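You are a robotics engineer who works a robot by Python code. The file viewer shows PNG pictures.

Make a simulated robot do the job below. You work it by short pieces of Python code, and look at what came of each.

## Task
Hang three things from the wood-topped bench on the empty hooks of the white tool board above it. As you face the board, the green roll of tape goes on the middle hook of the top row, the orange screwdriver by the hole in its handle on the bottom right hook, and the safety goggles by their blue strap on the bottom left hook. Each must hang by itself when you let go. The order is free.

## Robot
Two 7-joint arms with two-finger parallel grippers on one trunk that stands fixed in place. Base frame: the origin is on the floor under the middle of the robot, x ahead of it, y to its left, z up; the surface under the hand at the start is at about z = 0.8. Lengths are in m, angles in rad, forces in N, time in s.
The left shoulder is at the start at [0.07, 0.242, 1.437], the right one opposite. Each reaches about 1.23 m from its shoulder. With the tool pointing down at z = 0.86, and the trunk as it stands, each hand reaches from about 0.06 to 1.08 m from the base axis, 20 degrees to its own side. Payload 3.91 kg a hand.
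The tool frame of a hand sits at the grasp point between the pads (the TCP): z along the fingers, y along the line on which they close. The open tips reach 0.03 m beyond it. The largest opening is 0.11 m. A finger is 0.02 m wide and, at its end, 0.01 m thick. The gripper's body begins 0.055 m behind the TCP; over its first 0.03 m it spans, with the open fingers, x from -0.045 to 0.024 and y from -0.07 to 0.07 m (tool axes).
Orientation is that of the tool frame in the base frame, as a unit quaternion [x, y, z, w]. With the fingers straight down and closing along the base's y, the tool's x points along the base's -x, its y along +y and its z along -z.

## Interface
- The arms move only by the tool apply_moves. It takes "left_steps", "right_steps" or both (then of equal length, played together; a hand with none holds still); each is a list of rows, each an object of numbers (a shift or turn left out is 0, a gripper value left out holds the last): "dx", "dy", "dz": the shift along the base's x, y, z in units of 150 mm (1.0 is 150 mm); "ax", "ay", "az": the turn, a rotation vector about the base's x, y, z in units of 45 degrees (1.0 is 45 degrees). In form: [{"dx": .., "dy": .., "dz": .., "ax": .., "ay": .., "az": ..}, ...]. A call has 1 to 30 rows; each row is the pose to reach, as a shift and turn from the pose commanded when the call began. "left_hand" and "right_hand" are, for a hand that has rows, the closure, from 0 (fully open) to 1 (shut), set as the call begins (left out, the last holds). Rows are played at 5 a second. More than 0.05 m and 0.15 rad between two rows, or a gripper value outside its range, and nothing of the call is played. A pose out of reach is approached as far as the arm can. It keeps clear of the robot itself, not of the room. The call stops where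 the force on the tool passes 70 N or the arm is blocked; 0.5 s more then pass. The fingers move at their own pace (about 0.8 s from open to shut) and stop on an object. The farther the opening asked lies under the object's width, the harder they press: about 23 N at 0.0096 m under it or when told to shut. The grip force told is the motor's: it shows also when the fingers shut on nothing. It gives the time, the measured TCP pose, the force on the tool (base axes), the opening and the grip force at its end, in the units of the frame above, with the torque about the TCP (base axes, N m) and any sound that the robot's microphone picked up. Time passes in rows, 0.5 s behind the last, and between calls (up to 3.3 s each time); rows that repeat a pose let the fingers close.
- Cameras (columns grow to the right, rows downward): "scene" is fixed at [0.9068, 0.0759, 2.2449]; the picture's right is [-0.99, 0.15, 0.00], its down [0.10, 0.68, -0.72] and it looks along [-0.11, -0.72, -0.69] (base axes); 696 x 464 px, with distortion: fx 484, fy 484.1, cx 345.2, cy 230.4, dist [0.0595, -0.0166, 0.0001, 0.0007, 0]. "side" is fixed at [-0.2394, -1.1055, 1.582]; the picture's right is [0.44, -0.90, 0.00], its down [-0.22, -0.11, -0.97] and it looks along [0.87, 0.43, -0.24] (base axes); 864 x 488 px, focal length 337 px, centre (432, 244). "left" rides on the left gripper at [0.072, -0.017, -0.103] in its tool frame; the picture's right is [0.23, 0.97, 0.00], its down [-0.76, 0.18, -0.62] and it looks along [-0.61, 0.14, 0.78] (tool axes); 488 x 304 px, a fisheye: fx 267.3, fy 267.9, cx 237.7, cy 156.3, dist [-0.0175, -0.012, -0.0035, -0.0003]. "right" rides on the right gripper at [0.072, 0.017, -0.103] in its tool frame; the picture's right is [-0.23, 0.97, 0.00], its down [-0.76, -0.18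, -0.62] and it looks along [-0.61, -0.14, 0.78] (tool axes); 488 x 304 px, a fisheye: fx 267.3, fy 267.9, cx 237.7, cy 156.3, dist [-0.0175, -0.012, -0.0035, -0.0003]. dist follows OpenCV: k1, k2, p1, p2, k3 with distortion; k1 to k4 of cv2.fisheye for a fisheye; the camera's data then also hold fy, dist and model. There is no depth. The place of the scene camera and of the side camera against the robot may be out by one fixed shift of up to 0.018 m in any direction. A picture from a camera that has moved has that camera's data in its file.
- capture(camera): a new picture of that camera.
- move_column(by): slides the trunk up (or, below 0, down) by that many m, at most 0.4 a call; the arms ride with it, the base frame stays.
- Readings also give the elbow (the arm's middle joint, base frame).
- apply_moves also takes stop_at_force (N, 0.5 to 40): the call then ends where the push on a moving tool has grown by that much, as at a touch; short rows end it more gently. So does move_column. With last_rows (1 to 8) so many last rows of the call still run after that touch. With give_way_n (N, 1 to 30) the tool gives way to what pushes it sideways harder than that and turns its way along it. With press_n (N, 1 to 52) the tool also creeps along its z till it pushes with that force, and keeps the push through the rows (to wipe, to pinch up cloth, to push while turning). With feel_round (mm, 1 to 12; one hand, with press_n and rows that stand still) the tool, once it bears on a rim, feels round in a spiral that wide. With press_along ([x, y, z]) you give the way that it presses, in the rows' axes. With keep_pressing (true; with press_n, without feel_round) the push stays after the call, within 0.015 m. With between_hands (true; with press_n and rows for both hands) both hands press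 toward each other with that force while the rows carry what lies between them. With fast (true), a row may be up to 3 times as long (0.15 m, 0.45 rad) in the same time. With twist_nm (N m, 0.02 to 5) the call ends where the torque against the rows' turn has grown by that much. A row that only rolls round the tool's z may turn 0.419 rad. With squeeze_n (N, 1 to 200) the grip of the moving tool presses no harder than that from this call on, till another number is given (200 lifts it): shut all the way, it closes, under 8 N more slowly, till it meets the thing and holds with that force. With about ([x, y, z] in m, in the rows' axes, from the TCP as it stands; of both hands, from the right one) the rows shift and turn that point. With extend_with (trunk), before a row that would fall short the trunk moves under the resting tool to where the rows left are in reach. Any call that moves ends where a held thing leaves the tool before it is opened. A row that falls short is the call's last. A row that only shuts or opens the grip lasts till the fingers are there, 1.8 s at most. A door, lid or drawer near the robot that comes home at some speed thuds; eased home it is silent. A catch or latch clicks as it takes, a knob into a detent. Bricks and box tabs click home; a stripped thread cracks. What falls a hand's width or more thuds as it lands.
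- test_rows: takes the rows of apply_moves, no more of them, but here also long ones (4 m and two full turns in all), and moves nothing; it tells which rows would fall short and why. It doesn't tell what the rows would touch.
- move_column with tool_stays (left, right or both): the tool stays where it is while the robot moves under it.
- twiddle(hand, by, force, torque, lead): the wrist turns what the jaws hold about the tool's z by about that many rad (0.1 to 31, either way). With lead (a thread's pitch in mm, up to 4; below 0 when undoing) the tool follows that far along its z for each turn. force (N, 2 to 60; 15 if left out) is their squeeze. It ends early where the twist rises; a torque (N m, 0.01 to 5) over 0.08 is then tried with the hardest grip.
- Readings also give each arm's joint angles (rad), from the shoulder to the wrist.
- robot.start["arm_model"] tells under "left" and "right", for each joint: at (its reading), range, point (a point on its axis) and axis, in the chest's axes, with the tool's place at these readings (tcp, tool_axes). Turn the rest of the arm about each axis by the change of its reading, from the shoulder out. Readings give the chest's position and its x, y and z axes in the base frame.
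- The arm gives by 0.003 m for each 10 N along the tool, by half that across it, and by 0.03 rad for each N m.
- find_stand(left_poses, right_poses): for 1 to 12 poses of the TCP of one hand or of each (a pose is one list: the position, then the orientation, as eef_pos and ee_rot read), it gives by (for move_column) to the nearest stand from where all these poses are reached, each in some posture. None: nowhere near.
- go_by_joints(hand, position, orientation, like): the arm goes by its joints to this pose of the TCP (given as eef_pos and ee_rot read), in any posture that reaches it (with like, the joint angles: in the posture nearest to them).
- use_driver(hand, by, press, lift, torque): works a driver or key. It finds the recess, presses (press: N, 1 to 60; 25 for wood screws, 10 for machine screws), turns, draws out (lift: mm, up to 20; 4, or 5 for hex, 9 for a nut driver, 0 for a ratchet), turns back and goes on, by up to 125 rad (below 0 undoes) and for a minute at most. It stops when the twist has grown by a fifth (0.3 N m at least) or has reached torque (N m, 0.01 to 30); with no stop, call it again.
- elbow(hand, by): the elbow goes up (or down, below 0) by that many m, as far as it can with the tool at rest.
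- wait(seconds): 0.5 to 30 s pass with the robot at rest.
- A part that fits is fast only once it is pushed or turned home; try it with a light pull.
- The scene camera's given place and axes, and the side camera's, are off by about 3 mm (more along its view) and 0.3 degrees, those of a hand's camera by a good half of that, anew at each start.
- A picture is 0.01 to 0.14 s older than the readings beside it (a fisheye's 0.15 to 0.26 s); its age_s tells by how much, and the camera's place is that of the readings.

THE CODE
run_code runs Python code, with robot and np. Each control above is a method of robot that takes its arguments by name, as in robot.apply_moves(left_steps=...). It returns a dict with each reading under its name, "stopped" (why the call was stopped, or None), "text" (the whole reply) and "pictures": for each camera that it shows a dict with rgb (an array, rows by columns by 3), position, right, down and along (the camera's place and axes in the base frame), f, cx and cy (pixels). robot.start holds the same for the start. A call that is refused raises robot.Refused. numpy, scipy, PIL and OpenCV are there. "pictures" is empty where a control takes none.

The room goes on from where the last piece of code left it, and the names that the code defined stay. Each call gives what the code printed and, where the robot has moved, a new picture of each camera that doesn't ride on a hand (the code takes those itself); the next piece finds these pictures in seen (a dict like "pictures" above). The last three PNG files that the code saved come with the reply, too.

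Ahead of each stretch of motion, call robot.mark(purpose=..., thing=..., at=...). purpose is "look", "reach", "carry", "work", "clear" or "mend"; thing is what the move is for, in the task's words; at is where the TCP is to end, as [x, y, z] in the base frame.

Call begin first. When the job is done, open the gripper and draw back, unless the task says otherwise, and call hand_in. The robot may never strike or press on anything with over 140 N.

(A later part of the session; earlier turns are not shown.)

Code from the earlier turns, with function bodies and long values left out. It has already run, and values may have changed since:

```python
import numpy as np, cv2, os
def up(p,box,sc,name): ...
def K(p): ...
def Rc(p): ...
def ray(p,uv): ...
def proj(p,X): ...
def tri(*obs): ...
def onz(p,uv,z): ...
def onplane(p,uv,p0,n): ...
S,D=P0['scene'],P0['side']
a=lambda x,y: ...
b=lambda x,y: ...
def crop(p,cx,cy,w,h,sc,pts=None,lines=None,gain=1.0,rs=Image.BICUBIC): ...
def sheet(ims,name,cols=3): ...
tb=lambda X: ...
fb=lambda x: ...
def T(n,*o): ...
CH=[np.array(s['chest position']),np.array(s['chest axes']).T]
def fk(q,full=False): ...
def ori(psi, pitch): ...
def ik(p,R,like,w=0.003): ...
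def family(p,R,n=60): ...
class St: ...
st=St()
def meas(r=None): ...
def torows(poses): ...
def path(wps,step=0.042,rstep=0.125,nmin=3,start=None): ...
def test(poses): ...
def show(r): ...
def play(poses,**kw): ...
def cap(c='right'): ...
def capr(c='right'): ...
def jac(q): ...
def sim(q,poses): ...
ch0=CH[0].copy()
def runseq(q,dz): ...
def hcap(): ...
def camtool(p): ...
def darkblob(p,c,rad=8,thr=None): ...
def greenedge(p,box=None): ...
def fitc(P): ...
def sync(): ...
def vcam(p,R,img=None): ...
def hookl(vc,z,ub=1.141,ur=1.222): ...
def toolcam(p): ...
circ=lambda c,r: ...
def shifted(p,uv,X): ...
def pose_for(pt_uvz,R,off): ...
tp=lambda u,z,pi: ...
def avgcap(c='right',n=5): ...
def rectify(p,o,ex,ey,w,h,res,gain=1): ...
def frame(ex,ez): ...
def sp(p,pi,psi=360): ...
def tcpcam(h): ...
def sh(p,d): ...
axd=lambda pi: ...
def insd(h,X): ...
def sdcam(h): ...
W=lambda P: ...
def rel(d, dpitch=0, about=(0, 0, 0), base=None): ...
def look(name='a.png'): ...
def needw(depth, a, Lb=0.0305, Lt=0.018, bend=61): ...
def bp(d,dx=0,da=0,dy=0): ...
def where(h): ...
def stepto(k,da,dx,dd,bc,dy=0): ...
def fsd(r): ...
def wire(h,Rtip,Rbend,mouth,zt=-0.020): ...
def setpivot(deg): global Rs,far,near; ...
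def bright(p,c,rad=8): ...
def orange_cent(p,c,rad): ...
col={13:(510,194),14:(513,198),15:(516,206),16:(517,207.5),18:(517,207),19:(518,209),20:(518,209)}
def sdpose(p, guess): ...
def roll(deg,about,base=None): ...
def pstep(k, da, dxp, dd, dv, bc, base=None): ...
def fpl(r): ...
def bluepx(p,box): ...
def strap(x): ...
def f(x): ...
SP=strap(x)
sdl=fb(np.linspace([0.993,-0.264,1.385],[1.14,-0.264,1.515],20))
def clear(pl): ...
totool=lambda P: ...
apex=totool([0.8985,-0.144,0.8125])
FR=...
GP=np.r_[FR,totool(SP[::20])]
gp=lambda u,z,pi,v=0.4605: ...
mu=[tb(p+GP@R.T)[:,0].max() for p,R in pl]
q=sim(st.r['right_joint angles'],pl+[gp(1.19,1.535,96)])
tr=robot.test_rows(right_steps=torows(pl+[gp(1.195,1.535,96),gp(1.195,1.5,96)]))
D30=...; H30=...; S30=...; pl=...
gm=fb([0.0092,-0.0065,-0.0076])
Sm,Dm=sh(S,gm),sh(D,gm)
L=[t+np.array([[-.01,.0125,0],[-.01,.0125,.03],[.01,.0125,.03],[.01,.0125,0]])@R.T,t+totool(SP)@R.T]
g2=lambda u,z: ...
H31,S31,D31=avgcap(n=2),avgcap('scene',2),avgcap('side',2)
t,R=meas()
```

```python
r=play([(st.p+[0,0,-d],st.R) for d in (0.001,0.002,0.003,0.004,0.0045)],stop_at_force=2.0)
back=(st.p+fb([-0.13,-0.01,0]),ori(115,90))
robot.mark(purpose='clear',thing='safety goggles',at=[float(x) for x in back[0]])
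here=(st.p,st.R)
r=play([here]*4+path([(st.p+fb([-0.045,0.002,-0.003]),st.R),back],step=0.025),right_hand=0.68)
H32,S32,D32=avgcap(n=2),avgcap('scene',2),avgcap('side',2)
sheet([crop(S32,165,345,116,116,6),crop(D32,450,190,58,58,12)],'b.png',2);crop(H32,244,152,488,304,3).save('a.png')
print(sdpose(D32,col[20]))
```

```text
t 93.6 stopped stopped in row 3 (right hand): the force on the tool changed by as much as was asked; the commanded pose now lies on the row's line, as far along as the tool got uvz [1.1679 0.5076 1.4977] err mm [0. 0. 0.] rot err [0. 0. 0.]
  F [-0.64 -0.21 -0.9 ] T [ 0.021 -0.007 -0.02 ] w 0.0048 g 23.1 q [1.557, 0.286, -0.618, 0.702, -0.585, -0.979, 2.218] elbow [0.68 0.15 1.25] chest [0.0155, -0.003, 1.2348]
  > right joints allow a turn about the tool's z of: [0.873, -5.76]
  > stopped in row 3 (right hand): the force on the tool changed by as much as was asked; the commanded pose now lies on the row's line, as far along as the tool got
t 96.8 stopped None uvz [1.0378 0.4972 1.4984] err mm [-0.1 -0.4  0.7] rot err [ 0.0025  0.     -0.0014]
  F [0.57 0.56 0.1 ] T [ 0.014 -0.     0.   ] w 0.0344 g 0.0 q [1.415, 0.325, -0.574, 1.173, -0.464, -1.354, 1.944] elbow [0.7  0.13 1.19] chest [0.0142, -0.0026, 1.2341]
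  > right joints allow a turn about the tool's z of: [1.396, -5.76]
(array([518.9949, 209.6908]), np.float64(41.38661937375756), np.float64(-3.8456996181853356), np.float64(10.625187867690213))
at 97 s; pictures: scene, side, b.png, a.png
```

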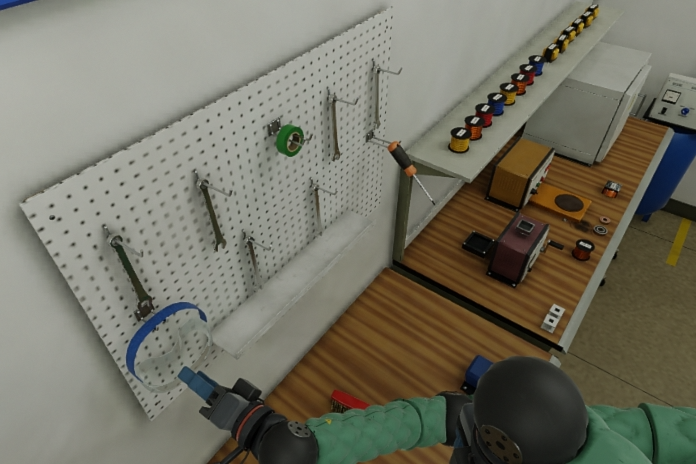

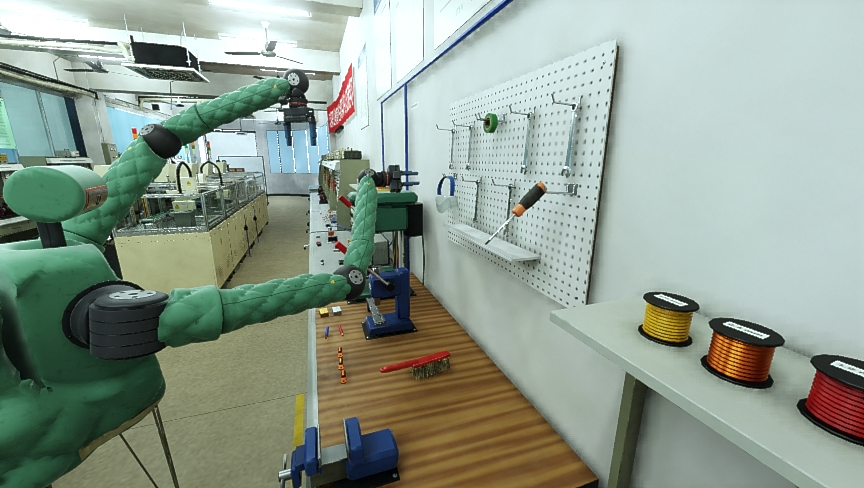

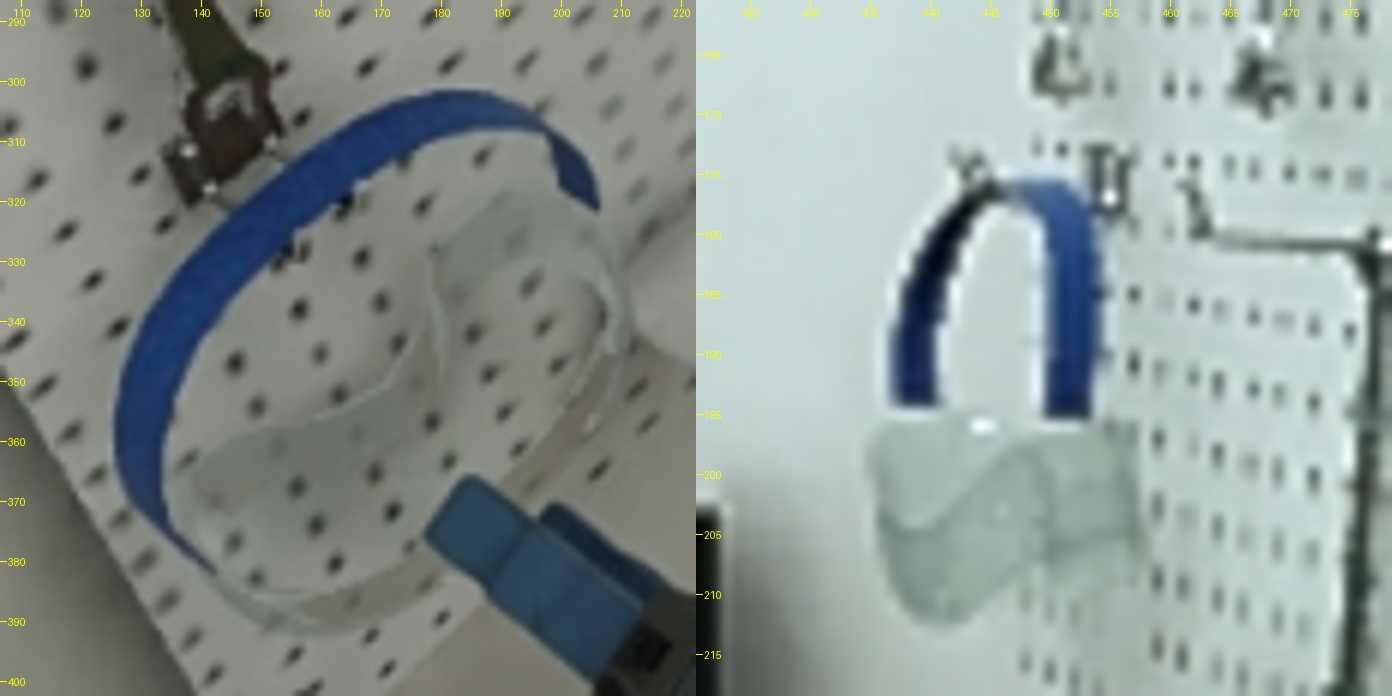

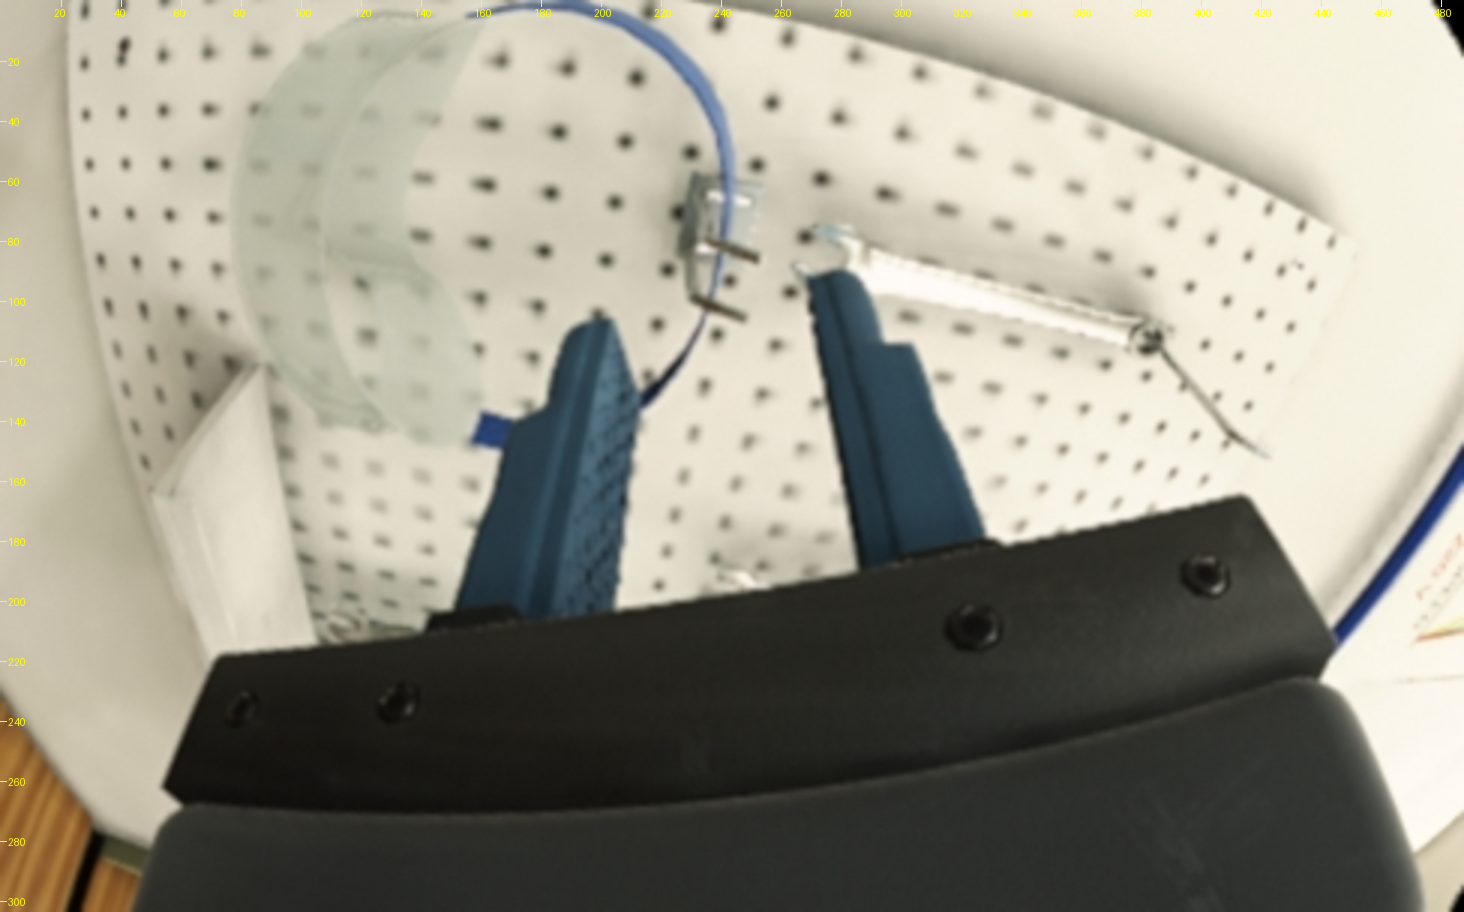

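```python
end=(st.p+fb([-0.04,-0.03,0.03]),ori(120,86))
robot.mark(purpose='clear',thing='safety goggles',at=[float(x) for x in end[0]])
r=play(path([end],step=0.025),right_hand=0.0)
S33,D33=avgcap('scene',2),avgcap('side',2)
print(sdpose(D33,col[20]))
sheet([crop(D,520,160,240,240,3),crop(D33,520,160,240,240,3),crop(D,400,360,240,240,3),crop(D33,400,360,240,240,3)],'a.png',2)
sheet([crop(S32,165,345,116,116,5),crop(S33,165,345,116,116,5)],'b.png',2)
```

```text
t 98.2 stopped None uvz [0.9977 0.4682 1.5282] err mm [-0.2  0.6  0.5] rot err [ 0.0054  0.0051 -0.0015]
  F [1.13 0.42 0.3 ] T [-0.035  0.007 -0.01 ] w 0.11 g 0.0 q [1.433, 0.349, -0.562, 1.292, -0.379, -1.504, 1.777] elbow [0.7  0.12 1.19] chest [0.0143, -0.0027, 1.2328]
  > right joints allow a turn about the tool's z of: [1.571, -5.585]
(array([518.9833, 209.6773]), np.float64(41.42215513122531), np.float64(-3.845069847616648), np.float64(10.532392055235366))
at 98 s; pictures: scene, side, a.png, b.png
```

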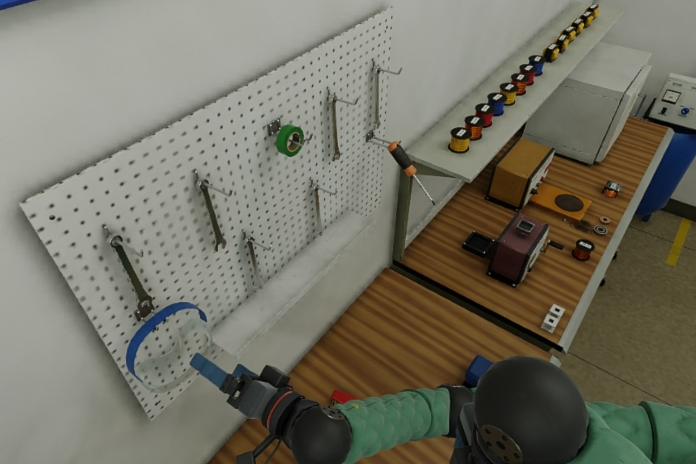

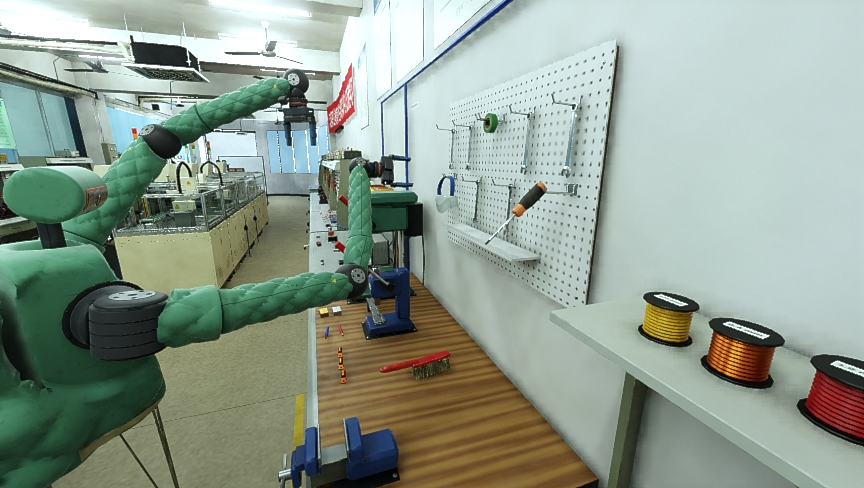

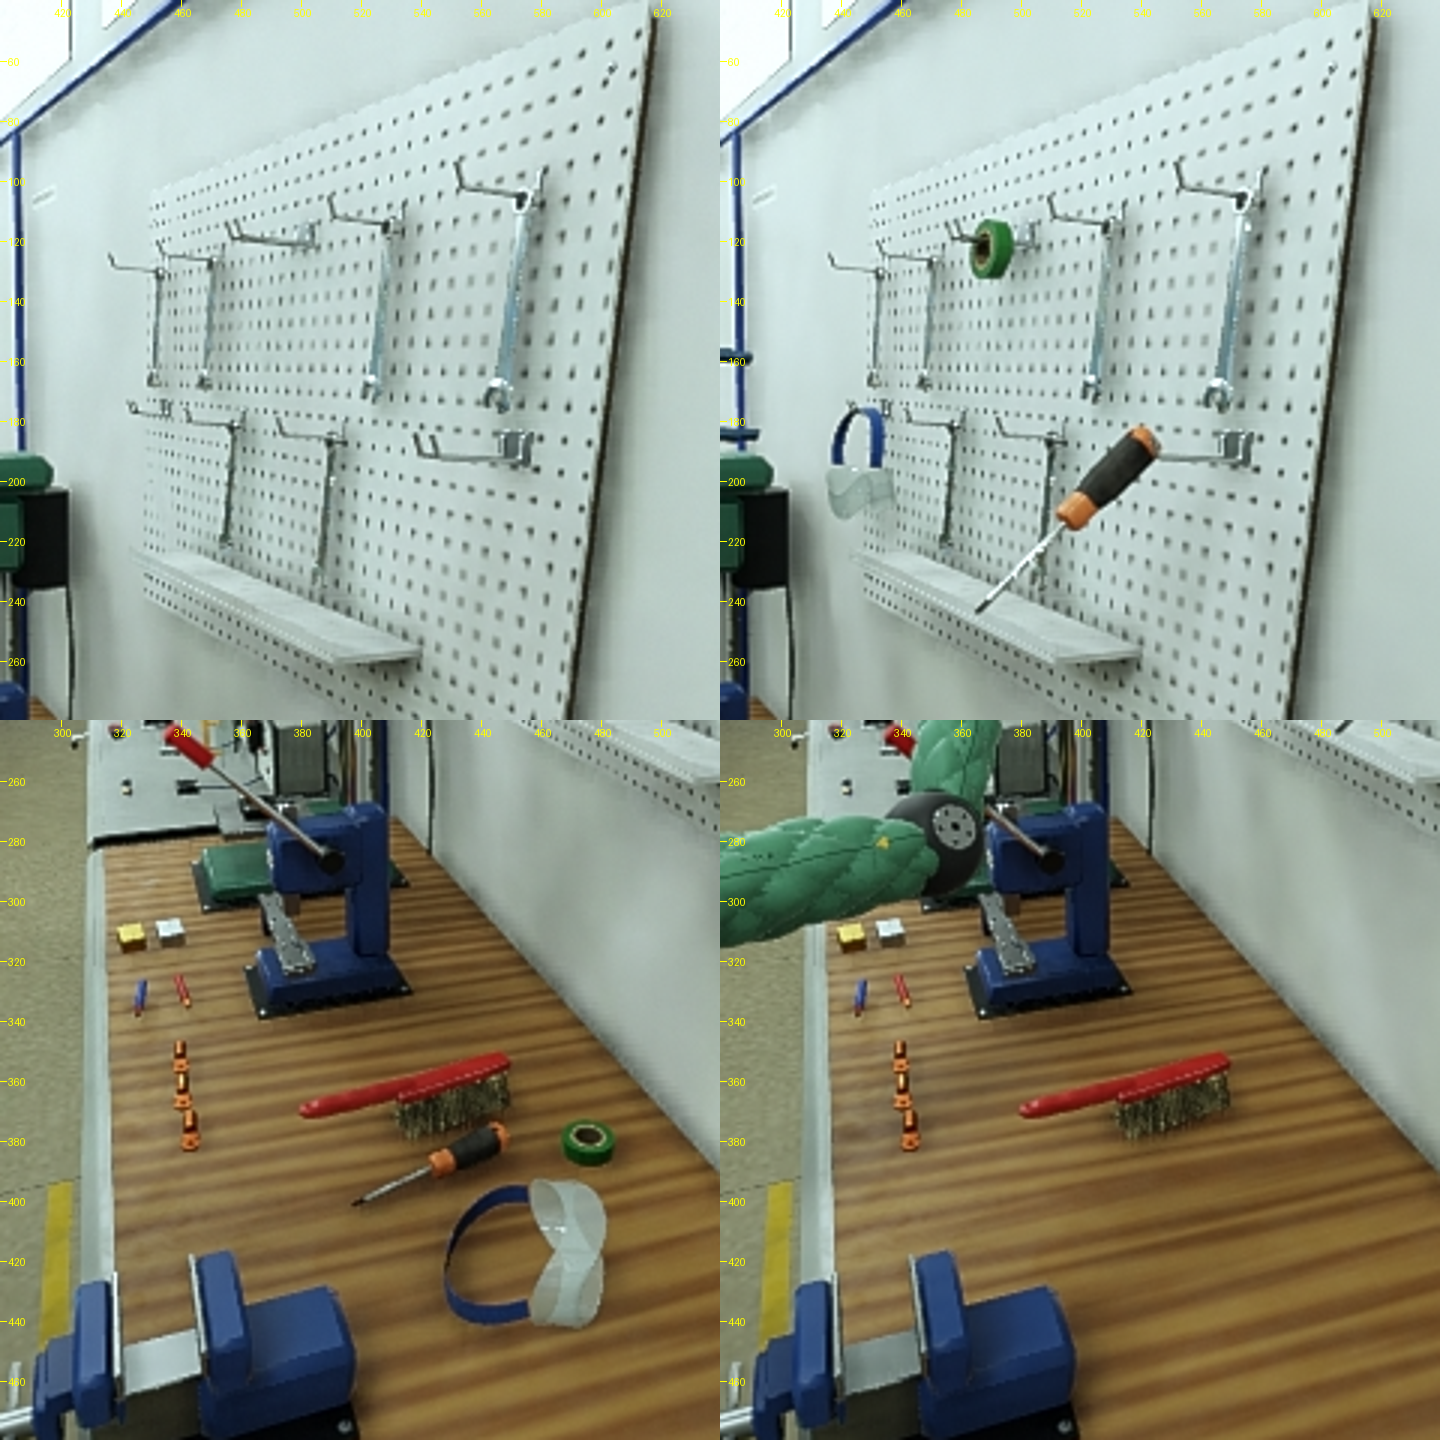

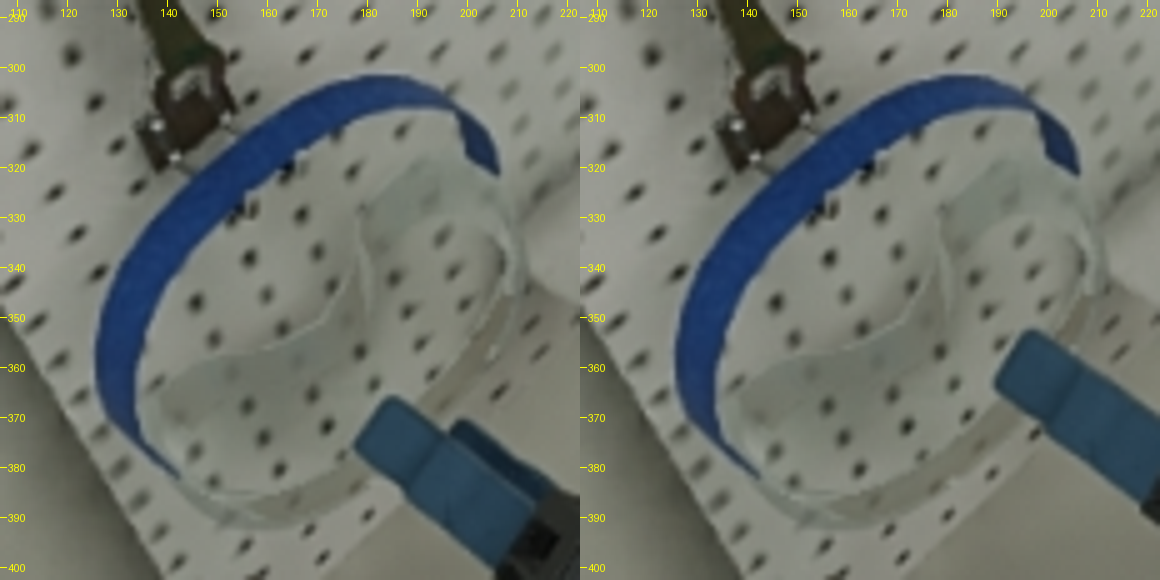

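Request:
hand_in()

```text
Handed in.
```

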